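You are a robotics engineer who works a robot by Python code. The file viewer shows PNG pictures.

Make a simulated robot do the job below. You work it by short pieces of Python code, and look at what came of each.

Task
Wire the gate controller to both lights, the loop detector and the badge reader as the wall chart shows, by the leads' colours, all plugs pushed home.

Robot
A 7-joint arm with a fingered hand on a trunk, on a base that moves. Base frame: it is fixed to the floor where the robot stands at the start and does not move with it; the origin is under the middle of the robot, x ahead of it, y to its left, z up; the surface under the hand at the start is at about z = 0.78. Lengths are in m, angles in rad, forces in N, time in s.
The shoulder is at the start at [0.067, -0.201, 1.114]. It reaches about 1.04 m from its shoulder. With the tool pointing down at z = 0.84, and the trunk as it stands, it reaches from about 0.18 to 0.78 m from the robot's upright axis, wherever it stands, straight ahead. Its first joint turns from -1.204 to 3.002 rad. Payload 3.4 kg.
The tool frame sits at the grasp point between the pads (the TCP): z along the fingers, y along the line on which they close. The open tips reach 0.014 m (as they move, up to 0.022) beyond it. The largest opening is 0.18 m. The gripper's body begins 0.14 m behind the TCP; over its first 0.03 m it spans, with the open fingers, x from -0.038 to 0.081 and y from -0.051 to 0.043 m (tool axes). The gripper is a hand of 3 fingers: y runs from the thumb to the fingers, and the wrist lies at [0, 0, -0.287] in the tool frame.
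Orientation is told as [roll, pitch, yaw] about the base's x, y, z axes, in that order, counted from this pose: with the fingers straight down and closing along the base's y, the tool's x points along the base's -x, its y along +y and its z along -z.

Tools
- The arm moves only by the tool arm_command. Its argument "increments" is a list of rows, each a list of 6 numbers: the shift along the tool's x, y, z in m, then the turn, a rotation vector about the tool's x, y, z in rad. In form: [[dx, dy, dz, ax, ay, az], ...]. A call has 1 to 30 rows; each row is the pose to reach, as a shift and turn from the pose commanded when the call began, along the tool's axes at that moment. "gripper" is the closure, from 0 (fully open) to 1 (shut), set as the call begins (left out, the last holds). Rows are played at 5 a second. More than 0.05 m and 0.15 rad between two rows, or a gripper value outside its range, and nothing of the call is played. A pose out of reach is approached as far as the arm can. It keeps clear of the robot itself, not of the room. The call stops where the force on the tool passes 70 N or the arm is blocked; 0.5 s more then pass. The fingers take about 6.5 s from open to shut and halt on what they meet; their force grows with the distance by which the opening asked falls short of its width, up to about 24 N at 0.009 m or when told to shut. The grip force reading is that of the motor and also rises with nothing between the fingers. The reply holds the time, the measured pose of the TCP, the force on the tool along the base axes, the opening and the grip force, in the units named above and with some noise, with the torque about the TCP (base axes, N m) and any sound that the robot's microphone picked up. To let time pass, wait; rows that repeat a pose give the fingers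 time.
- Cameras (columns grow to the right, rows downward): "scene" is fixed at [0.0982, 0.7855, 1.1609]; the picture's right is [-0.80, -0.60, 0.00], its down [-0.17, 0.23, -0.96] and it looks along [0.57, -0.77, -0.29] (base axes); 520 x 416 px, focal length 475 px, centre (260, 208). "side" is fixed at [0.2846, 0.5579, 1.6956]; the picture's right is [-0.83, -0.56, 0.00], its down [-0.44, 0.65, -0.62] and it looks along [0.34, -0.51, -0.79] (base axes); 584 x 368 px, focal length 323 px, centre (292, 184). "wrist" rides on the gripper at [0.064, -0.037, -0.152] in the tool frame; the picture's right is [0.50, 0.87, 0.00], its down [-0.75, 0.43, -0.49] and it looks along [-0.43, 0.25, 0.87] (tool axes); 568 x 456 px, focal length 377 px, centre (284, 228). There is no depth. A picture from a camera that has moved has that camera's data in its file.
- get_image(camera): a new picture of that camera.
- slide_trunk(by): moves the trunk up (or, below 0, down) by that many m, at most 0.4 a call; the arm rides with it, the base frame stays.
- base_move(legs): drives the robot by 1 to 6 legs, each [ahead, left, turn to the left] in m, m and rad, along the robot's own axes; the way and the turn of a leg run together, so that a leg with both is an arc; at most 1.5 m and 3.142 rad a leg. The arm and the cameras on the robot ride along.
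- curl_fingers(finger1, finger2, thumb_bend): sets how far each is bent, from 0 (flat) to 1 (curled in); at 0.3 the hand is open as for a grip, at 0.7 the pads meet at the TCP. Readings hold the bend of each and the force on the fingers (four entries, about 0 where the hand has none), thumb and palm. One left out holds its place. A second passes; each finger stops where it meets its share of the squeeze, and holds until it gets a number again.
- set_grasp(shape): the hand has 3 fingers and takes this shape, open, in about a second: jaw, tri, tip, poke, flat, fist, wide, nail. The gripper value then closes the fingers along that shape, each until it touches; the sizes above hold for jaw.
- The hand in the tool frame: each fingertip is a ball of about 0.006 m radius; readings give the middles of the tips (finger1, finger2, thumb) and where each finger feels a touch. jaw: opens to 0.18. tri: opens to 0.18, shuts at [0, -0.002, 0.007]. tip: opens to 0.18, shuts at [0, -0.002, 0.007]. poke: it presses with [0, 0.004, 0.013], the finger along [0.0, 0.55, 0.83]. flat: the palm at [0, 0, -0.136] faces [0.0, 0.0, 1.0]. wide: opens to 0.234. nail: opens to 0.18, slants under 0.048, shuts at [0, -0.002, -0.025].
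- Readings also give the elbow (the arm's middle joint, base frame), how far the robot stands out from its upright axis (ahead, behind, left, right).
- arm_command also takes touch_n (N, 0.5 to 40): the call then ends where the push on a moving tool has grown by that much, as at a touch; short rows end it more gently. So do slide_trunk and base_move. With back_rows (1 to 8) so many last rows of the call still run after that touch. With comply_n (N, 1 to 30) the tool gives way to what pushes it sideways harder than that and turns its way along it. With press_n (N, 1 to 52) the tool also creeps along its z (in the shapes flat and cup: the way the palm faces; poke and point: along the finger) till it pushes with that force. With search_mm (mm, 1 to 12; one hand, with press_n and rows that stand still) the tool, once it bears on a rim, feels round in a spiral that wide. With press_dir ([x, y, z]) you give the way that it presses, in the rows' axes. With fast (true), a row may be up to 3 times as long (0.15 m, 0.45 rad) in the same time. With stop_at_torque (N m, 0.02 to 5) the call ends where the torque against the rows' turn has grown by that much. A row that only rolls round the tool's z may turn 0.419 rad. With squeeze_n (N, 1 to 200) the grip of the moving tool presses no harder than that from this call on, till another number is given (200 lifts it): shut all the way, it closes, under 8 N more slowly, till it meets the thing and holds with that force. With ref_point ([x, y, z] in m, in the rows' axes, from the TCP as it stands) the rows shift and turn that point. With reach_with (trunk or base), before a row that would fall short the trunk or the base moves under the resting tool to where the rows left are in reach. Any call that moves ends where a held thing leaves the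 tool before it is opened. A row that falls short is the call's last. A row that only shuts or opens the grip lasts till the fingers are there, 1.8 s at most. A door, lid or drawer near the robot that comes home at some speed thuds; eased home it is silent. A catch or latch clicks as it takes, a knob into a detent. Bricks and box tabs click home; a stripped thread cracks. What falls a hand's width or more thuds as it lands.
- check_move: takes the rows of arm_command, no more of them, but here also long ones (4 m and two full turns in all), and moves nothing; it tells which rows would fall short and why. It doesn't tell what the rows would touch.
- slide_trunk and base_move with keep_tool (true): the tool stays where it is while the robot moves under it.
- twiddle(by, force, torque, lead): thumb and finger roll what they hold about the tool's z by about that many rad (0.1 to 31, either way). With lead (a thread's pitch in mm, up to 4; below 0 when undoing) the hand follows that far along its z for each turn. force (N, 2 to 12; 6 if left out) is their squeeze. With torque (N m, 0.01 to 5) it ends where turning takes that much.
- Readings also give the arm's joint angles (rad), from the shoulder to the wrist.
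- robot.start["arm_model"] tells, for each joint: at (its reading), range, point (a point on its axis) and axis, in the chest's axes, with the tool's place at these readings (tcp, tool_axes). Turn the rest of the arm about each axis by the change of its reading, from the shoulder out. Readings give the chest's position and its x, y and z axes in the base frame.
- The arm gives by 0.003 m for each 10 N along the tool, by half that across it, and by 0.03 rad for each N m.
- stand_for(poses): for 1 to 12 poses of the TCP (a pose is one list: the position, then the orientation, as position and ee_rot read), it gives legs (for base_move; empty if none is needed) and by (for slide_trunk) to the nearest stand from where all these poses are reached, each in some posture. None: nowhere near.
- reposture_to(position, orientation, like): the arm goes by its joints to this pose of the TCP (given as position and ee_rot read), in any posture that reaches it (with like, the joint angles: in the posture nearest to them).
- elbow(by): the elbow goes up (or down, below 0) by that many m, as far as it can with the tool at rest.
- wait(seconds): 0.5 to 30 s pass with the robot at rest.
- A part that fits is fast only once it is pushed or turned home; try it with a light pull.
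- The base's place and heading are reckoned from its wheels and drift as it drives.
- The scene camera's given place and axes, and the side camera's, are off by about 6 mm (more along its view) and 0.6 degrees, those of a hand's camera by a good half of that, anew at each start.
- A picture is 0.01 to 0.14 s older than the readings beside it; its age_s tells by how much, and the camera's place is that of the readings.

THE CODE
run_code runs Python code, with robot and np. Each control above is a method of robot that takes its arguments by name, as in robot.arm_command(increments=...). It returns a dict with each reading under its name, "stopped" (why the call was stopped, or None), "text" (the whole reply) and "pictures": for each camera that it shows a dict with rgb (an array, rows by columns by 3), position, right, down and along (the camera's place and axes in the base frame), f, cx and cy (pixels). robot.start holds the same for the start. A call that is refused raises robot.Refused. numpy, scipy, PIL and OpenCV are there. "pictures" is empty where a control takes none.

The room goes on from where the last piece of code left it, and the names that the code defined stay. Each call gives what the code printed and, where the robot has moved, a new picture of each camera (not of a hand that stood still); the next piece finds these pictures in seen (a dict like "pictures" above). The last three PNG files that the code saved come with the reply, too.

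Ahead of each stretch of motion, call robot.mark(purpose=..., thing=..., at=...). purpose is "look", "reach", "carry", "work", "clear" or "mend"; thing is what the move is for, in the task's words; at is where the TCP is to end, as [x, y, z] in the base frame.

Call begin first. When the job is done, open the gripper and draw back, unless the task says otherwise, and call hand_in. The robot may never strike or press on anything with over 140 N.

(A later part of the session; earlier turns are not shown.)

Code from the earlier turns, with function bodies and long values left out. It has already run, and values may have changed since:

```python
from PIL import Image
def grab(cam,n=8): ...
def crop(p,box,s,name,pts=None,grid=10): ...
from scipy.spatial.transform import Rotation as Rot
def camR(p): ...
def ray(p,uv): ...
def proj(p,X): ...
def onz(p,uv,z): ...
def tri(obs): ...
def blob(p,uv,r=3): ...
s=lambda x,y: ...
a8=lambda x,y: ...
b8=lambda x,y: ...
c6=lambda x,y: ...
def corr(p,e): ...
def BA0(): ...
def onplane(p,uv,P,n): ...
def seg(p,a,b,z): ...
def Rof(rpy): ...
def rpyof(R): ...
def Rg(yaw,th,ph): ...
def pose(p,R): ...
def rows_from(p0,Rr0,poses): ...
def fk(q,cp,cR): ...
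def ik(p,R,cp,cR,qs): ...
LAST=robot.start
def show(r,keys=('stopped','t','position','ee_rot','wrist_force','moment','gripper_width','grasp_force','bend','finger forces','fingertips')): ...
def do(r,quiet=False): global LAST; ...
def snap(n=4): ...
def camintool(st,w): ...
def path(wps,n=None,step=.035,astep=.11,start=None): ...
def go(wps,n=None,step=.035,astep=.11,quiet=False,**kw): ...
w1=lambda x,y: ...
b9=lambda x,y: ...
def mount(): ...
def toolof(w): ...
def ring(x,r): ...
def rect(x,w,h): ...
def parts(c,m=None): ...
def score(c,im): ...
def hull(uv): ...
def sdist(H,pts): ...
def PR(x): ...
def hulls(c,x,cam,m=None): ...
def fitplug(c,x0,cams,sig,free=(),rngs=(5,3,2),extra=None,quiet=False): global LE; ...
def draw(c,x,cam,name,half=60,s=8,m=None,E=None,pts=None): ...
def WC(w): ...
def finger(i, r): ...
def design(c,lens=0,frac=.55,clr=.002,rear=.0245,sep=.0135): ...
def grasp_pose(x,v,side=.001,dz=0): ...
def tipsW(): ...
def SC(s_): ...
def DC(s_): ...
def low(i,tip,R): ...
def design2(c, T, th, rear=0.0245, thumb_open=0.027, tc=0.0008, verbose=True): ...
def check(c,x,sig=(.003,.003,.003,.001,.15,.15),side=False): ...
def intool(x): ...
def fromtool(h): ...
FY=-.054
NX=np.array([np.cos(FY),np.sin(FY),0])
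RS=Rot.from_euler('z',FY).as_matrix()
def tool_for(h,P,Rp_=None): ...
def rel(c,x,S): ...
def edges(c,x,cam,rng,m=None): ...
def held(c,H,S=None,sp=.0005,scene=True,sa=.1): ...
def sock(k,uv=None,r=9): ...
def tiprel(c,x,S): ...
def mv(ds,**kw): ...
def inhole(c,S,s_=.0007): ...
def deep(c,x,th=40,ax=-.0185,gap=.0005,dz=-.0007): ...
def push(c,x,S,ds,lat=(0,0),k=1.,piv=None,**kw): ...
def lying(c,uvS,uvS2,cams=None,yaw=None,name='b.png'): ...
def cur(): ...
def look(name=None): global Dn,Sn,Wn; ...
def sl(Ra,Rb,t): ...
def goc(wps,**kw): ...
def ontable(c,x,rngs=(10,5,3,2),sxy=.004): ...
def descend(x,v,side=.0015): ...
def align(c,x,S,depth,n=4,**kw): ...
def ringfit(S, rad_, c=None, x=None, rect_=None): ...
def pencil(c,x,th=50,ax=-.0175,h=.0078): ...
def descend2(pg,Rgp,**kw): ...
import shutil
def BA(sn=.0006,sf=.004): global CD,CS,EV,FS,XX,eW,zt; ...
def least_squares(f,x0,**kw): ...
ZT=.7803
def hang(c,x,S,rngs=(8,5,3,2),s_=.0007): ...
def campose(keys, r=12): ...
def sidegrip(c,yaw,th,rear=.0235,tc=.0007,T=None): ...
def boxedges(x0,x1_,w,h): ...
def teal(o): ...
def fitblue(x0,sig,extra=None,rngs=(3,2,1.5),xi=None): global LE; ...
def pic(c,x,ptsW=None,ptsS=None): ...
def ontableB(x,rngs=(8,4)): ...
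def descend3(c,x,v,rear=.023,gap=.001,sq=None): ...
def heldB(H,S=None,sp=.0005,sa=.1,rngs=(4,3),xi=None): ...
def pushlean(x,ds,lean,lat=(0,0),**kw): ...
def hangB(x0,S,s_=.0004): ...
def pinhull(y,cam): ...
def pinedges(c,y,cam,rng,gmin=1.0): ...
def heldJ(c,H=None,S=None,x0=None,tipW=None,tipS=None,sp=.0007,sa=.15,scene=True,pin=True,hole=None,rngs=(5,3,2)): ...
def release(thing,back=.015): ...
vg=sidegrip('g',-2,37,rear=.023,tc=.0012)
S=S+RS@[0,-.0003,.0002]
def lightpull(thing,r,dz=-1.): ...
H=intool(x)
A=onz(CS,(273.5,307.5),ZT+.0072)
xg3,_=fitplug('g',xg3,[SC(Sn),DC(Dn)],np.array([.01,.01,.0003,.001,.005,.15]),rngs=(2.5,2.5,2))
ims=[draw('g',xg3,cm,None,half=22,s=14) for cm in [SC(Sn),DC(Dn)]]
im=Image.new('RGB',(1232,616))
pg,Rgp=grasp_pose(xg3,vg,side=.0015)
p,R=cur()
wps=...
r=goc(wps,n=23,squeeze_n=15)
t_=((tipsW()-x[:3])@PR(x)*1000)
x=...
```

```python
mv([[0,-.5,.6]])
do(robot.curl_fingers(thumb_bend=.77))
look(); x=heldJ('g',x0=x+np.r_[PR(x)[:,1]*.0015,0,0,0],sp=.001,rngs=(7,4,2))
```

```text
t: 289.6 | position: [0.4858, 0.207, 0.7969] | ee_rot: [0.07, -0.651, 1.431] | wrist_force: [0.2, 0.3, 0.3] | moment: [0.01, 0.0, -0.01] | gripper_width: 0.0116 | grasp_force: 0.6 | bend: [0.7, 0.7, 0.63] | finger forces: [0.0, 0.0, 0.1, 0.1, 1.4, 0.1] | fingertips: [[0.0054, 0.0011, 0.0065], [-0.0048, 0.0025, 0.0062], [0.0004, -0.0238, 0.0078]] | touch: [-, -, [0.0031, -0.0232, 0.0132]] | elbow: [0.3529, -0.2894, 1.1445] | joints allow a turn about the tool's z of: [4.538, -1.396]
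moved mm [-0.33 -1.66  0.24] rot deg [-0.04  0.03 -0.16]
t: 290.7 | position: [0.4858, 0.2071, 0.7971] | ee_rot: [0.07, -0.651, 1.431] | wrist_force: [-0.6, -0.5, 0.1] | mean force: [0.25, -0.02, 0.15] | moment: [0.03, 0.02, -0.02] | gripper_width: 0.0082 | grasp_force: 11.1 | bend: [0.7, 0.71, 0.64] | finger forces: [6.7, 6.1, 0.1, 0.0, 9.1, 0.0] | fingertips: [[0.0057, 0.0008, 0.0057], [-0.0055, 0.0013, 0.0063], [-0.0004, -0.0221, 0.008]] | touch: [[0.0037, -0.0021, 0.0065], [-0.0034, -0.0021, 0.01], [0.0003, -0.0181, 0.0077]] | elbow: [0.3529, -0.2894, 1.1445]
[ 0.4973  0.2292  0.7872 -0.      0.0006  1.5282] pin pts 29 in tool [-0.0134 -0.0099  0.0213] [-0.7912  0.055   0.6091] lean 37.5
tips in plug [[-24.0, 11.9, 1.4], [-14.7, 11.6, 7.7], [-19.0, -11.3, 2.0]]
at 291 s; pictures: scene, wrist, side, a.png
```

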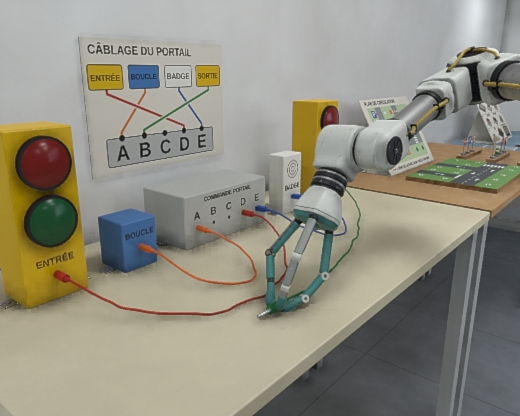

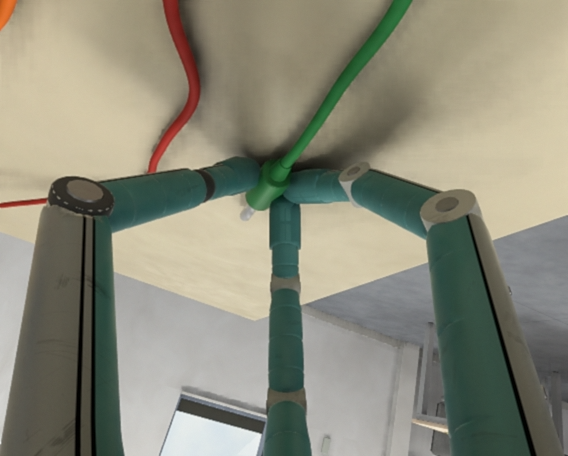

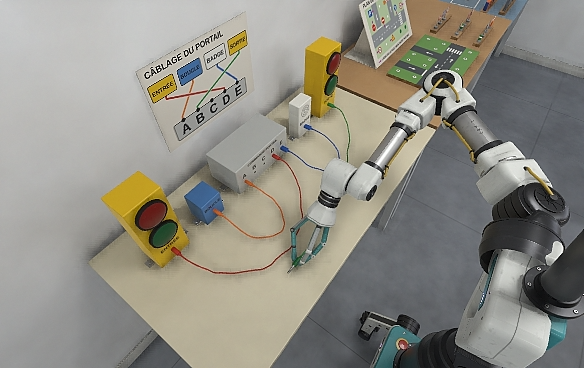

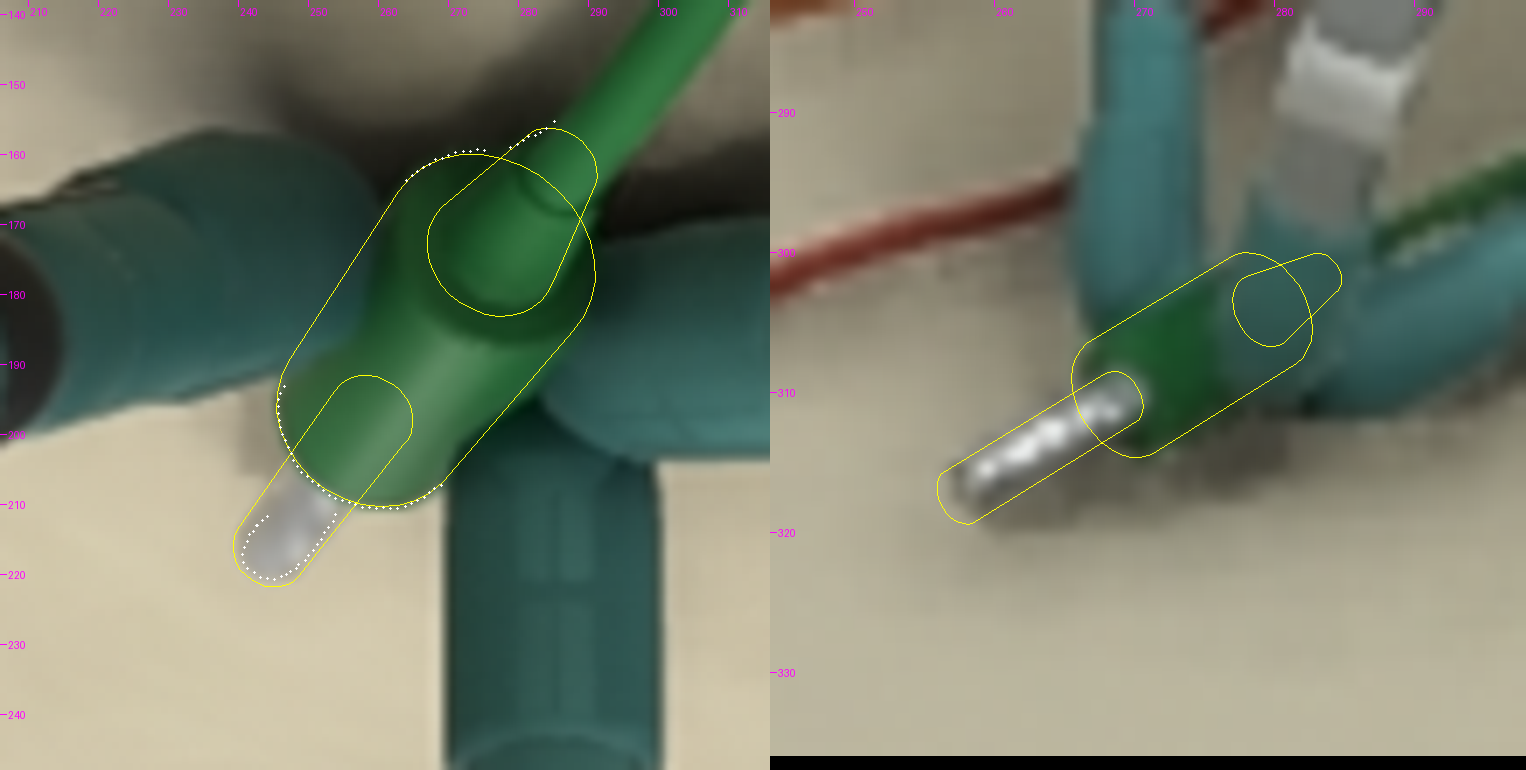

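```python
H=intool(x); p,R=cur(); pE,RE=tool_for(H,XX['B']-NX*.054)
robot.mark(purpose="carry",thing="green lead's plug to socket B of the gate controller",at=[float(a) for a in pE])
r=goc([(p+[0,0,.007],R),(p+[.002,-.002,.024],sl(R,RE,.02)),(np.array([.535,.15,.852]),sl(R,RE,.4)),(np.array([.605,.072,.852]),sl(R,RE,.8)),(pE-NX*.04+[0,0,.005],sl(R,RE,.98)),(pE,RE)],n=19)
look(); S,uv=sock('B',r=9); x=heldJ('g',H,S,pin=False,scene=False)
crop(Wn,(215,190,275,250),14,'b.png',pts=[uv])
```

```text
t: 295.1 | position: [0.719, 0.0425, 0.8342] | ee_rot: [0.066, -0.65, -0.148] | wrist_force: [-1.2, -0.1, 0.5] | moment: [0.01, 0.01, 0.0] | gripper_width: 0.0082 | grasp_force: 10.7 | bend: [0.7, 0.71, 0.64] | finger forces: [7.1, 6.2, 0.0, 0.0, 9.0, 0.1] | fingertips: [[0.0063, 0.0006, 0.0059], [-0.0038, 0.0008, 0.006], [-0.0004, -0.0221, 0.008]] | touch: [[0.0035, -0.0019, 0.0053], [-0.0028, -0.0017, 0.0104], [-0.0004, -0.0182, 0.0083]] | elbow: [0.3687, -0.265, 1.1185] | joints allow a turn about the tool's z of: [4.363, -3.491]
B pred [236.0734 231.533 ] seen [235.4494 232.6842] [0.7949 0.0287 0.8256] d [ 0.   -0.13  0.9 ]
[ 0.7408  0.0305  0.8239 -0.0029  0.0139 -0.0532] pin pts 0 in tool [-0.0131 -0.0099  0.0214] [-0.784   0.0545  0.6183] lean 38.2
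tips in plug [[-24.2, 11.8, 0.8], [-16.2, 11.2, 7.0], [-18.9, -11.3, 2.1]]
tip rel socket mm [-24.09  -1.07  -2.11] front [-54.09  -1.1   -1.69] roll,pitch,yaw err deg [-0.2  0.8  0. ]
at 295 s; pictures: scene, wrist, side, a.png, b.png
```

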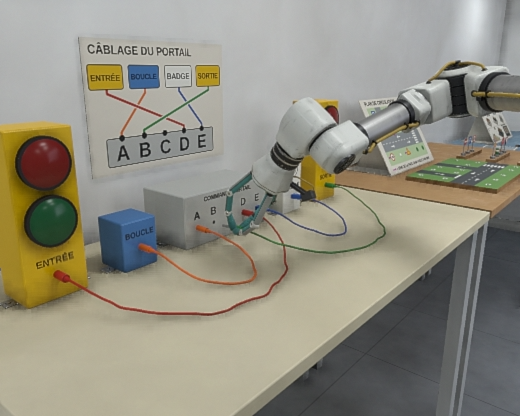

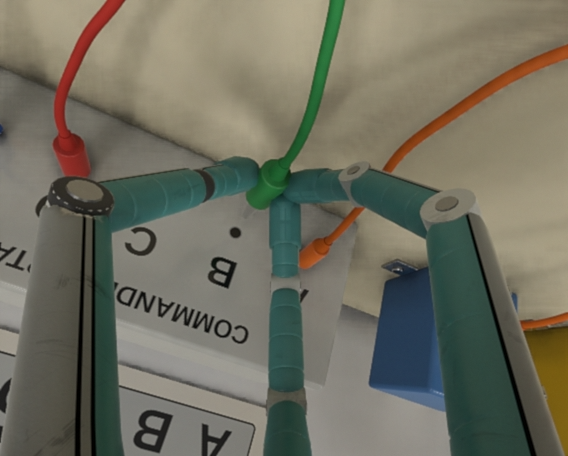

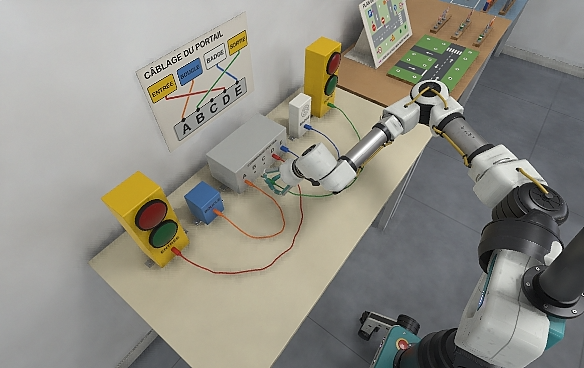

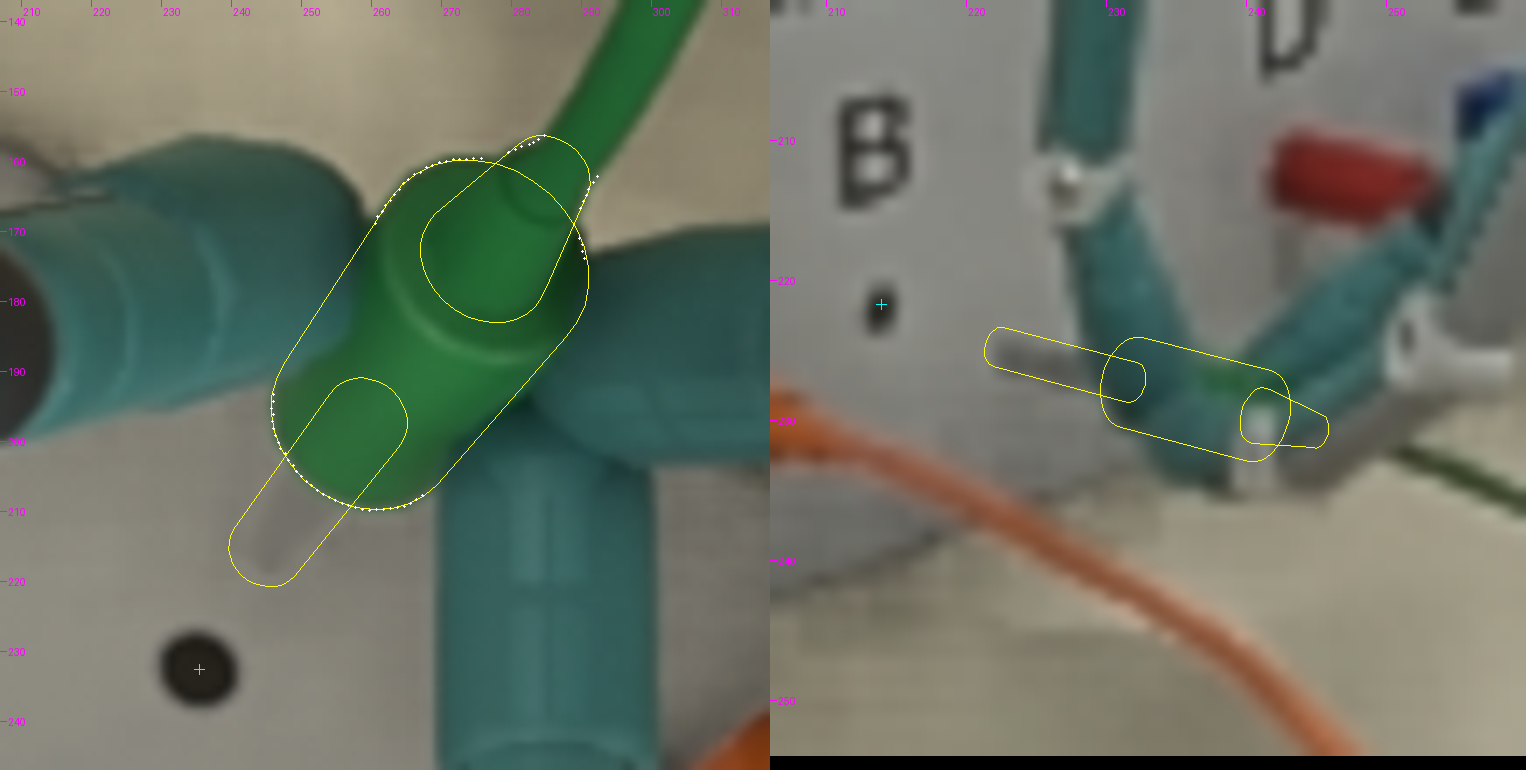

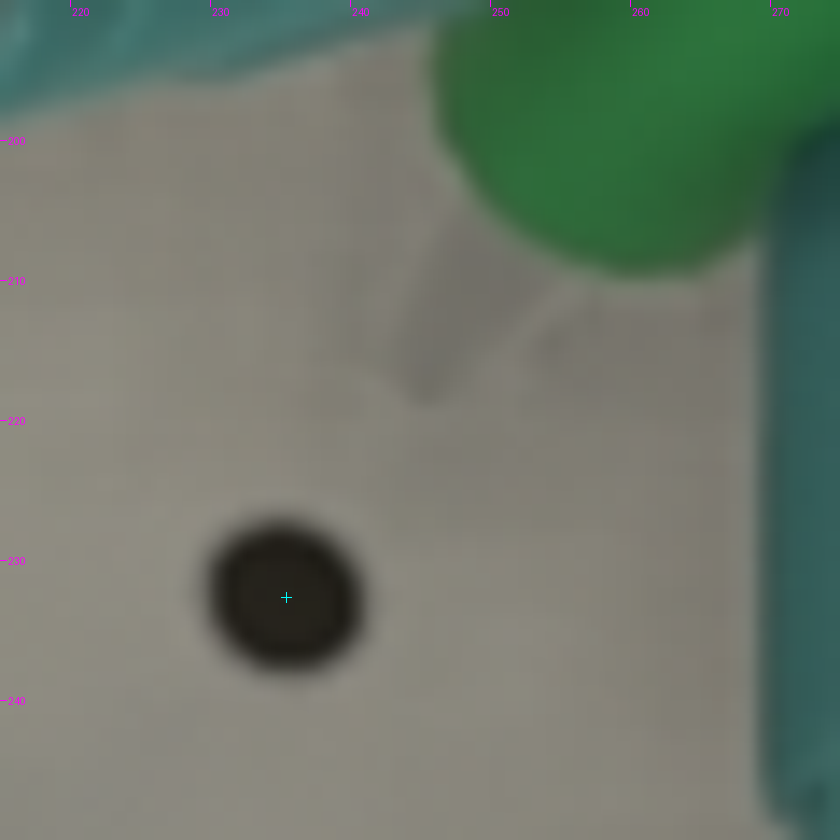

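```python
tw=(246.2,214.3); x=heldJ('g',H,S,tipW=tw,scene=False); H=intool(x)
robot.mark(purpose="work",thing="push the green plug into socket B",at=[float(a) for a in tool_for(H,S)[0]])
align('g',x,S,-.0045,n=3)
look(); x=heldJ('g',H,S,tipW=tw,scene=False); S=ringfit(S,.0037,'g',x); rel('g',x,S)
crop(Wn,(215,190,275,250),14,'b.png',pts=[proj(WC(Wn),S),tw])
```

```text
[ 0.7408  0.0305  0.8239 -0.0029  0.0157 -0.0511] pin pts 0 in tool [-0.013  -0.0099  0.0214] [-0.7828  0.0565  0.6197] lean 38.3
tips in plug [[-24.1, 11.8, 0.8], [-16.1, 11.3, 6.9], [-18.9, -11.3, 2.0]]
tip rel socket mm [-24.18  -0.98  -2.13] front [-54.18  -1.07  -1.66] roll,pitch,yaw err deg [-0.2  0.9  0.2]
t: 296.4 | position: [0.7376, 0.0433, 0.8355] | ee_rot: [0.068, -0.668, -0.157] | wrist_force: [0.3, -0.2, -0.1] | moment: [0.0, -0.02, 0.04] | gripper_width: 0.0082 | grasp_force: 11.5 | bend: [0.7, 0.71, 0.64] | finger forces: [7.0, 6.2, 0.1, 0.0, 9.0, 0.1] | fingertips: [[0.0049, 0.0, 0.006], [-0.0038, 0.0008, 0.006], [-0.0004, -0.0221, 0.008]] | touch: [[0.0046, -0.0013, 0.0063], [-0.0035, -0.002, 0.0107], [0.0005, -0.0171, 0.008]] | elbow: [0.3758, -0.2597, 1.1162] | joints allow a turn about the tool's z of: [4.363, -3.316]
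[ 0.7595  0.0311  0.8256 -0.0033 -0.0028 -0.0563] pin pts 0 in tool [-0.0128 -0.01    0.0209] [-0.7832  0.0584  0.6191] lean 38.2
tips in plug [[-22.5, 11.3, 1.3], [-15.6, 11.4, 6.7], [-18.4, -11.2, 1.8]]
tip rel socket mm [-5.48  0.4   0.11] front [-35.48   0.47   0.02] roll,pitch,yaw err deg [-0.2 -0.2 -0.1]
ring n 20 rms 0.1134300003665877 mean 0.03277826941169242 [0.7949 0.029  0.8248]
tip rel socket mm [-5.48  0.07  0.87] front [-35.48   0.14   0.78] roll,pitch,yaw err deg [-0.2 -0.2 -0.1]
at 296 s; pictures: scene, wrist, side, a.png, b.png
```

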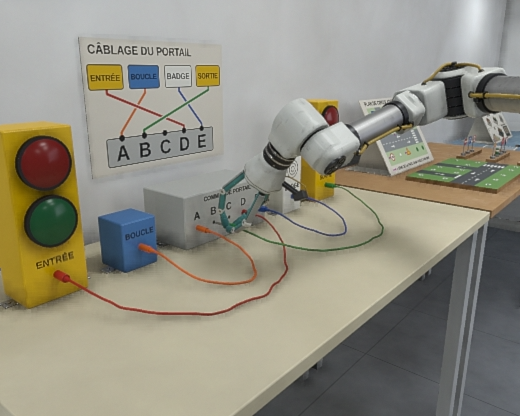

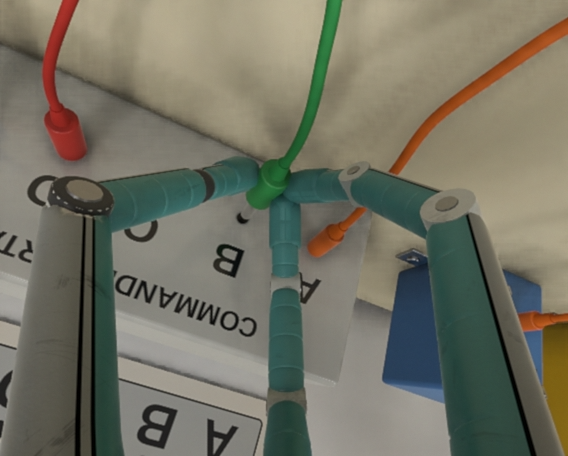

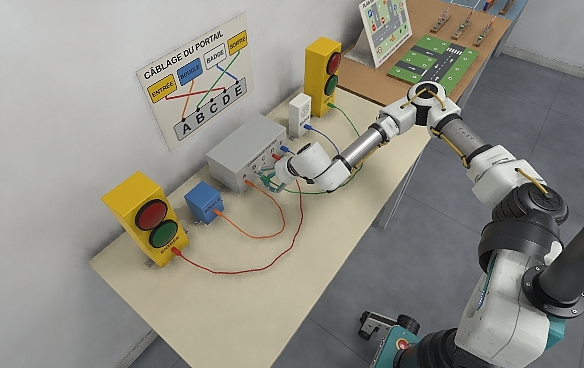

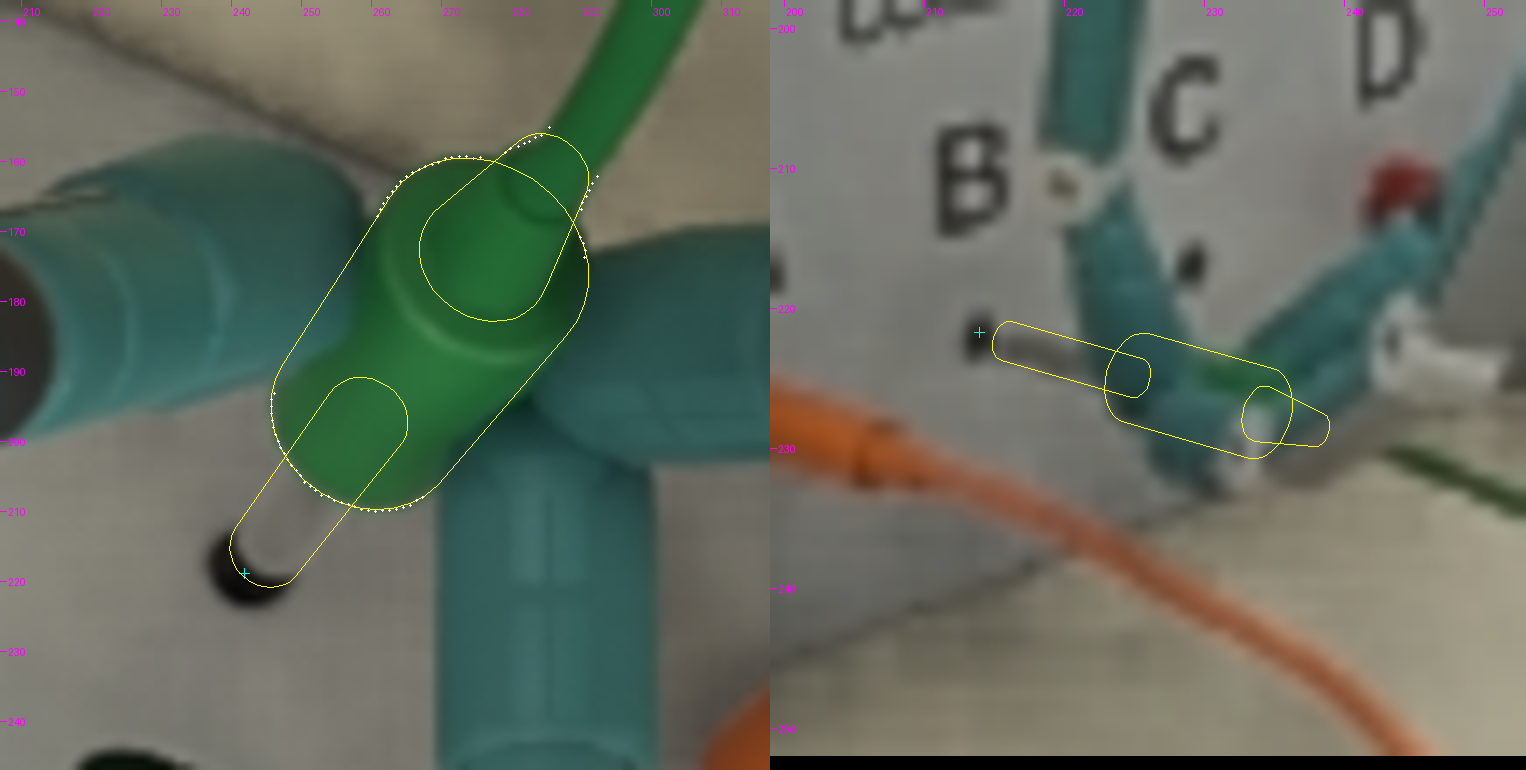

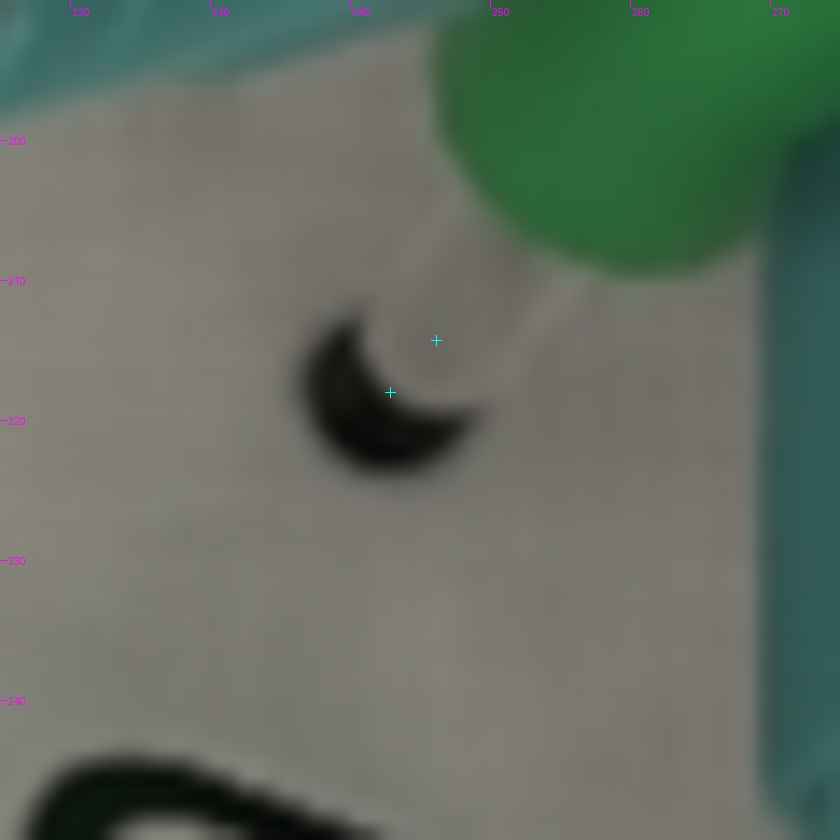

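```python
H=intool(x); mv([[d_,-.1,-.55+min(1.,max(0,d_-9)*.08)] for d_ in (1.2,2.8,4.4,6,7.5,9.5,12,14.5,17,19.5,22,24,26)],touch_n=6.5)
look(); x=heldJ('g',H,S,pin=False,scene=False,hole=.001)
crop(Wn,(215,190,275,250),14,'b.png',pts=[proj(WC(Wn),S)])
```

```text
t: 299.4 | position: [0.7612, 0.0427, 0.8338] | ee_rot: [0.068, -0.665, -0.157] | wrist_force: [-4.2, -0.6, -0.5] | moment: [0.02, 0.07, -0.06] | gripper_width: 0.0082 | grasp_force: 12.2 | bend: [0.7, 0.71, 0.64] | finger forces: [7.4, 6.2, 0.0, 0.0, 9.6, 0.0] | fingertips: [[0.0049, 0.0, 0.006], [-0.0023, 0.0001, 0.0061], [-0.0004, -0.0221, 0.008]] | touch: [[0.004, -0.0032, 0.006], [-0.0021, -0.0021, 0.0093], [0.0, -0.0188, 0.0078]] | elbow: [0.3776, -0.25, 1.1179] | joints allow a turn about the tool's z of: [4.363, -3.316]
moved mm [24.19  0.34 -0.36] rot deg [ 0.05  0.15 -0.04]
[ 0.7832  0.0295  0.8249 -0.0025 -0.0136 -0.069 ] pin pts 0 in tool [-0.0124 -0.0106  0.0209] [-0.7923  0.0472  0.6084] lean 37.5
tips in plug [[-22.2, 11.6, 1.9], [-16.5, 11.2, 6.2], [-17.9, -10.8, 2.4]]
tip rel socket mm [18.28 -0.58  0.47] front [-11.71  -0.12   0.06] roll,pitch,yaw err deg [-0.1 -0.8 -0.9]
at 299 s; pictures: scene, wrist, side, a.png, b.png
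```

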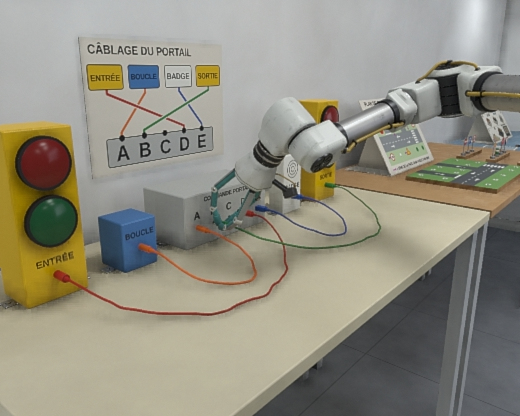

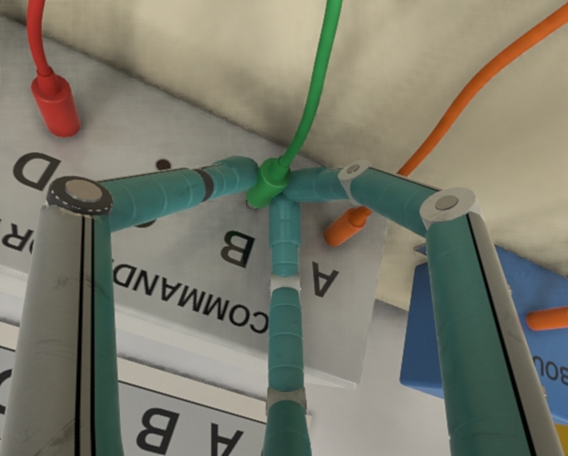

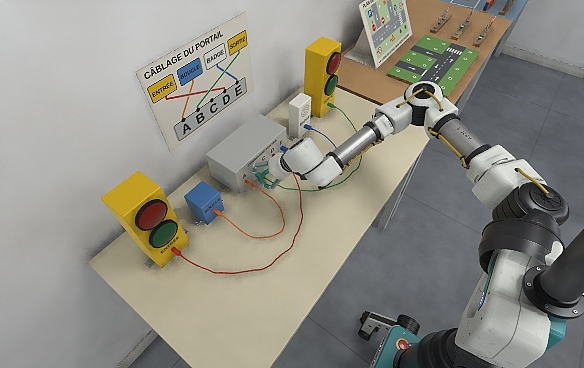

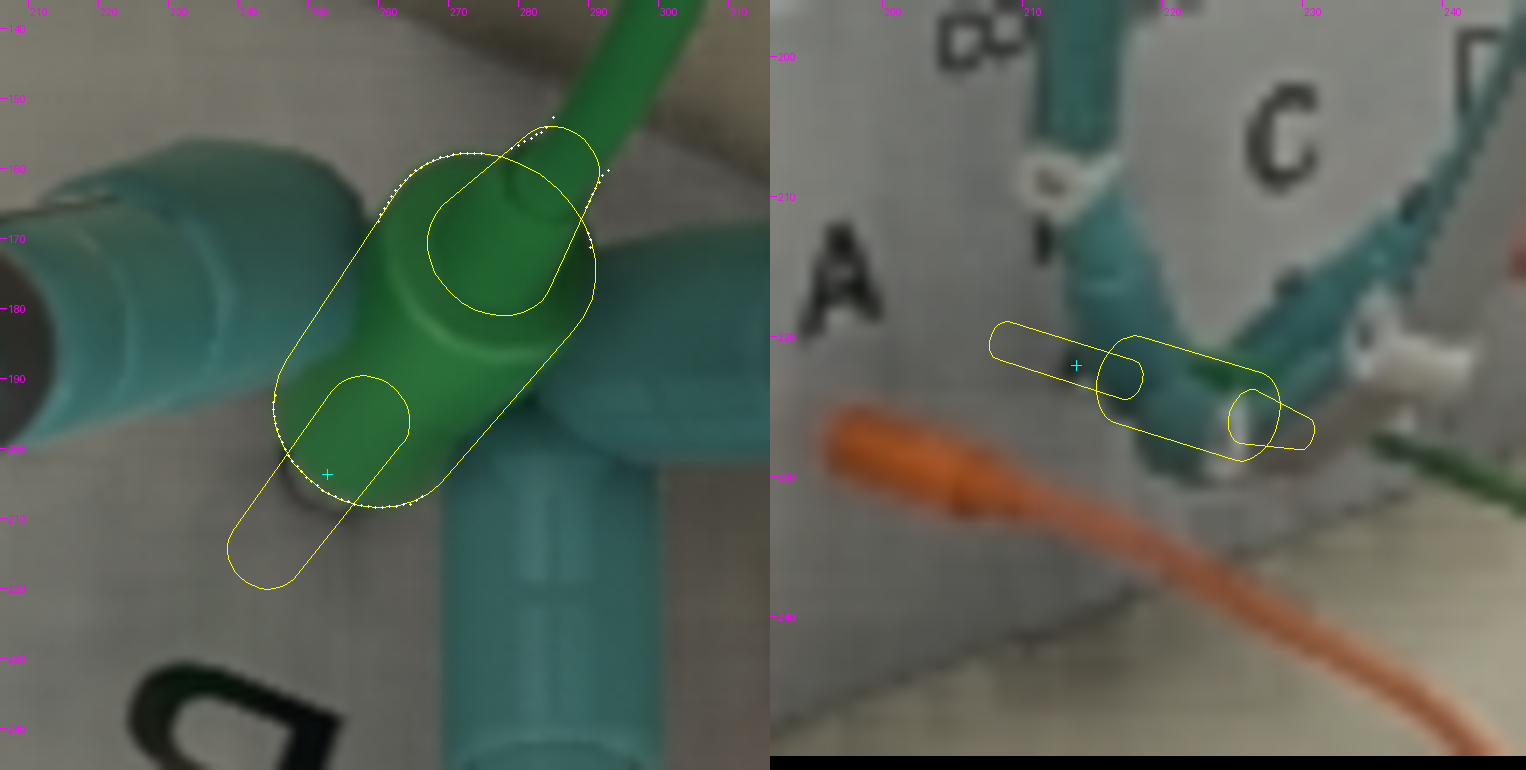

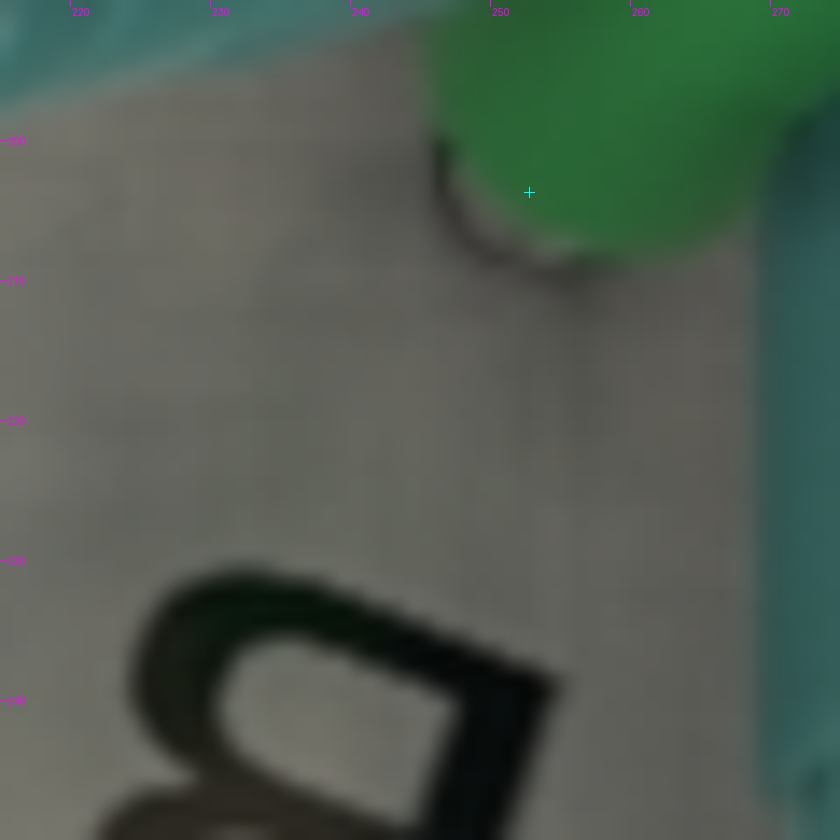

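```python
do(robot.curl_fingers(finger1=.705,finger2=.705,thumb_bend=.61))
look(); x=heldJ('g',x0=x,S=S,pin=False,scene=False,hole=.001,sp=.0015); shutil.copy('a.png','b.png')
G=x[:3]-PR(x)[:,0]*.019; xn=np.r_[G+NX*.019,0,0,FY]
pd_,Rd_=deep('g',xn,th=39.5,ax=-.0182,gap=.0002,dz=0.); print(((pd_-cur()[0])@RS*1000).round(1),np.degrees(Rot.from_matrix(Rd_@cur()[1].T).as_rotvec()))
if tiprel('g',x,S)[0]>.009 and np.linalg.norm(pd_-cur()[0])<.011:
    go([(pd_,Rd_)],n=3,squeeze_n=22)
    do(robot.curl_fingers(finger1=.73,finger2=.725,thumb_bend=.78))
    look(); x=heldJ('g',x0=x,S=S,pin=False,scene=False,hole=.001,sp=.0015)
```

```text
t: 300.4 | position: [0.7619, 0.0425, 0.8354] | ee_rot: [0.068, -0.668, -0.157] | wrist_force: [0.1, 0.2, 0.1] | mean force: [-1.29, -0.08, -0.2] | moment: [-0.02, 0.0, -0.01] | gripper_width: 0.0173 | grasp_force: 0.0 | bend: [0.7, 0.7, 0.6] | finger forces: [0.0, 0.0, 0.0, 0.1, 0.0, 0.0] | fingertips: [[0.0058, 0.0043, 0.0068], [-0.0067, 0.0029, 0.007], [0.0, -0.0277, 0.0073]] | elbow: [0.383, -0.2457, 1.121]
[ 0.7795  0.0291  0.8265 -0.0026 -0.0355 -0.0567] pin pts 0 in tool [-0.0088 -0.0116  0.0186] [-0.8024  0.0599  0.5938] lean 36.4
tips in plug [[-17.8, 16.9, 1.7], [-7.7, 14.6, 8.9], [-14.7, -15.4, 3.1]]
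tip rel socket mm [14.54 -0.81  2.73] front [-15.44  -0.73   1.67] roll,pitch,yaw err deg [-0.1 -2.  -0.2]
[-4.9 -2.  -5. ] [-3.2124 -0.8775  3.4526]
t: 301.6 | position: [0.7584, 0.0407, 0.8279] | ee_rot: [-0.004, -0.687, -0.051] | wrist_force: [0.1, 1.2, 0.5] | moment: [0.01, 0.02, 0.01] | gripper_width: 0.0166 | grasp_force: 0.2 | bend: [0.7, 0.7, 0.6] | finger forces: [0.0, 0.4, 0.0, 0.0, 0.0, 0.0] | fingertips: [[0.0058, 0.0043, 0.0068], [-0.0067, 0.0029, 0.007], [0.0, -0.0277, 0.0073]] | touch: [-, [-0.0039, -0.0006, 0.0086], -] | elbow: [0.3777, -0.2529, 1.1181] | joints allow a turn about the tool's z of: [4.538, -3.316]
t: 302.7 | position: [0.7594, 0.0392, 0.8282] | ee_rot: [-0.004, -0.687, -0.051] | wrist_force: [1.8, -0.7, -0.1] | mean force: [0.3, -1.01, 0.22] | moment: [0.01, 0.04, -0.05] | gripper_width: 0.0066 | grasp_force: 17.5 | bend: [0.71, 0.7, 0.63] | finger forces: [13.0, 7.6, 0.1, 0.0, 15.4, 0.1] | fingertips: [[0.0029, 0.0023, 0.0037], [-0.0057, 0.0033, 0.0066], [-0.0004, -0.0194, 0.006]] | touch: [[0.0013, -0.0002, 0.0044], [-0.0041, 0.0004, 0.0072], [-0.001, -0.0168, 0.0049]] | elbow: [0.3777, -0.2529, 1.1181]
[ 0.7812  0.0291  0.8269 -0.0026  0.0101 -0.0686] pin pts 0 in tool [-0.0157 -0.0089  0.0161] [-0.7659 -0.0154  0.6428] lean 40.0
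tips in plug [[-22.4, 10.8, -2.5], [-14.0, 12.0, 0.8], [-18.1, -10.8, -2.0]]
tip rel socket mm [16.32 -1.12  1.75] front [-13.68  -0.68   2.05] roll,pitch,yaw err deg [-0.1  0.6 -0.8]
at 303 s; pictures: scene, wrist, side, b.png, a.png
```

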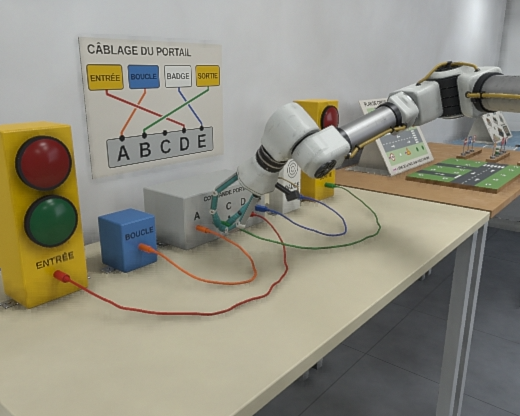

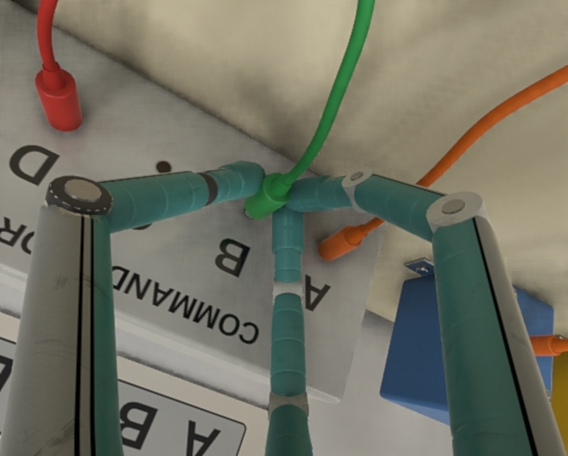

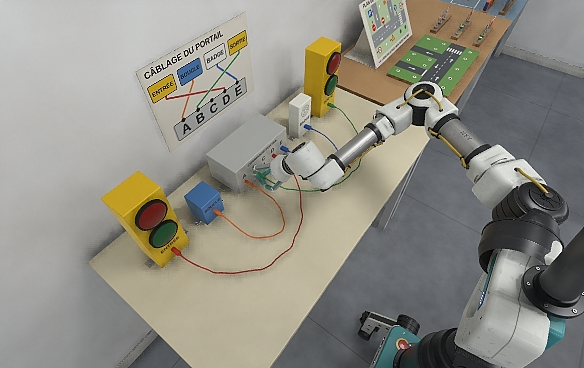

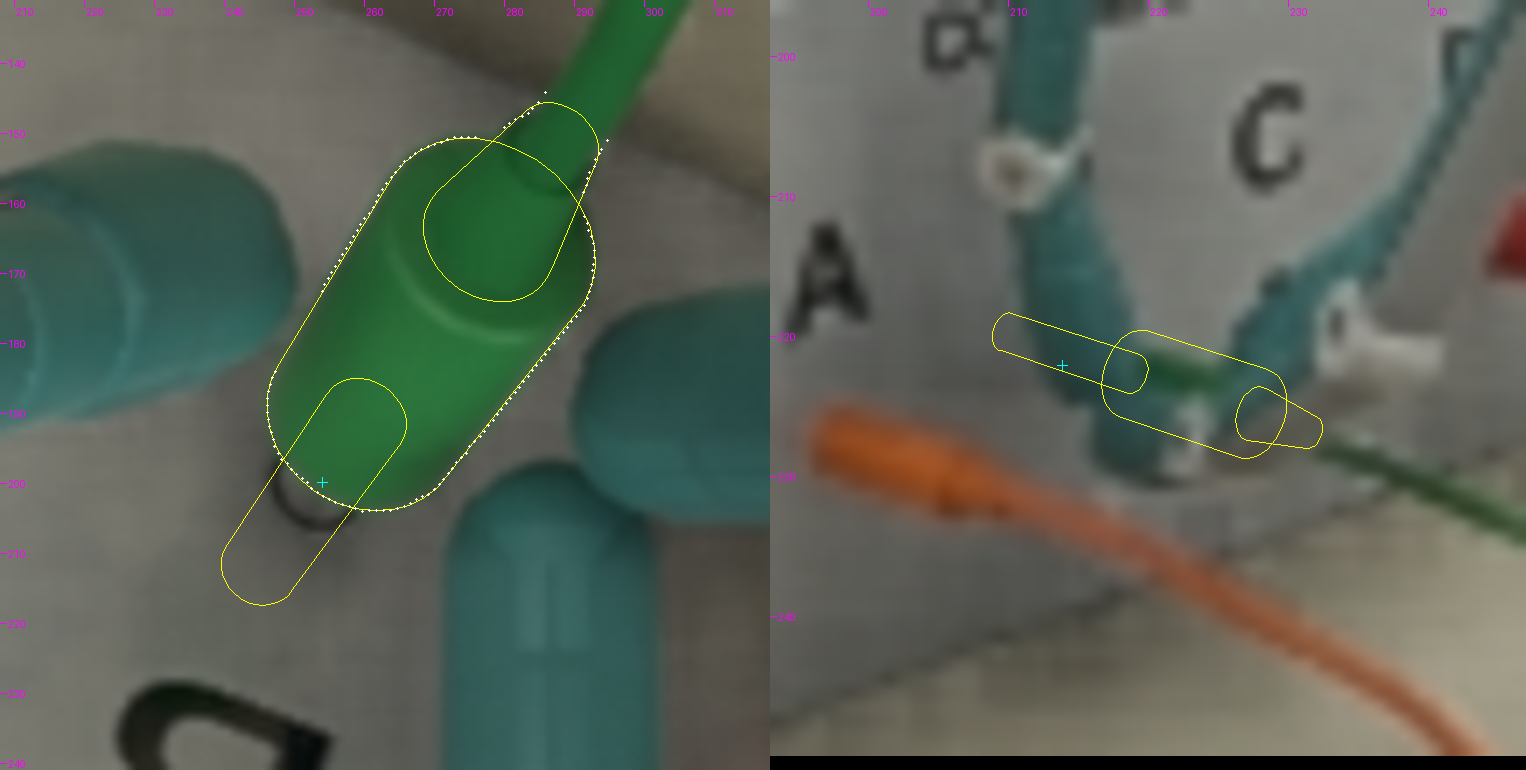

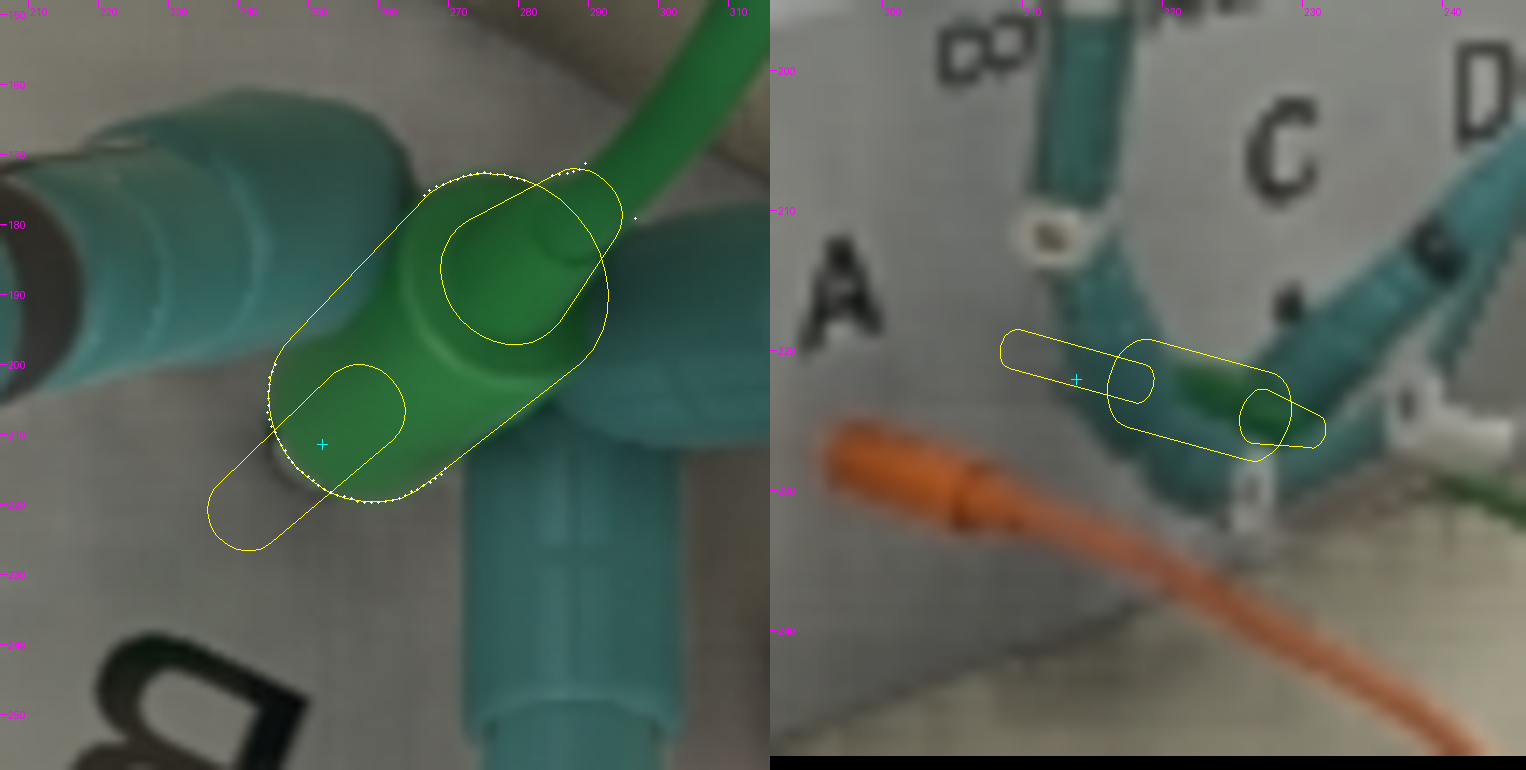

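```python
x[:3]=onz(WC(Wn),proj(WC(Wn),x[:3]),x[2]-.0008); H=intool(x); r=mv([[d_,-.4,min(.9,.09*d_)] for d_ in (1,3,5.5,8,10.5,13,15,17,18.5,20)],touch_n=22)
look(); x=heldJ('g',H,S=S,pin=False,scene=False,hole=.001,sp=.001)
if 'snap' in r['text']:
    lightpull("the green plug in socket B",r)
    look(); x=heldJ('g',x0=x,S=S,pin=False,scene=False,hole=.001,sp=.001)
```

```text
t: 305.0 | position: [0.7742, 0.0386, 0.8292] | ee_rot: [-0.005, -0.68, -0.056] | wrist_force: [-11.3, -0.9, 0.7] | moment: [0.03, 0.04, -0.17] | gripper_width: 0.0068 | grasp_force: 19.1 | bend: [0.71, 0.71, 0.63] | finger forces: [13.3, 7.8, 0.1, 0.0, 16.8, 0.0] | fingertips: [[0.0062, 0.0013, 0.0051], [-0.003, 0.0021, 0.0045], [-0.0003, -0.0202, 0.0068]] | touch: [[0.0046, -0.0005, 0.0033], [-0.0012, 0.0005, 0.0048], [-0.0004, -0.0174, 0.0064]] | elbow: [0.3861, -0.2455, 1.1164] | joints allow a turn about the tool's z of: [4.538, -3.316]
moved mm [14.51 -0.23  0.03] rot deg [ 0.06  0.45 -0.3 ]
[ 0.7957  0.0281  0.825  -0.0021 -0.0309 -0.0511] pin pts 0 in tool [-0.0147 -0.0087  0.0175] [-0.7966  0.0072  0.6045] lean 37.2
tips in plug [[-24.1, 10.2, -2.8], [-17.1, 11.0, 3.3], [-18.0, -11.3, -0.1]]
tip rel socket mm [30.83 -0.78  1.1 ] front [ 0.84 -0.87  0.17] roll,pitch,yaw err deg [-0.1 -1.8  0.2]
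at 305 s; pictures: scene, wrist, side, a.png
```

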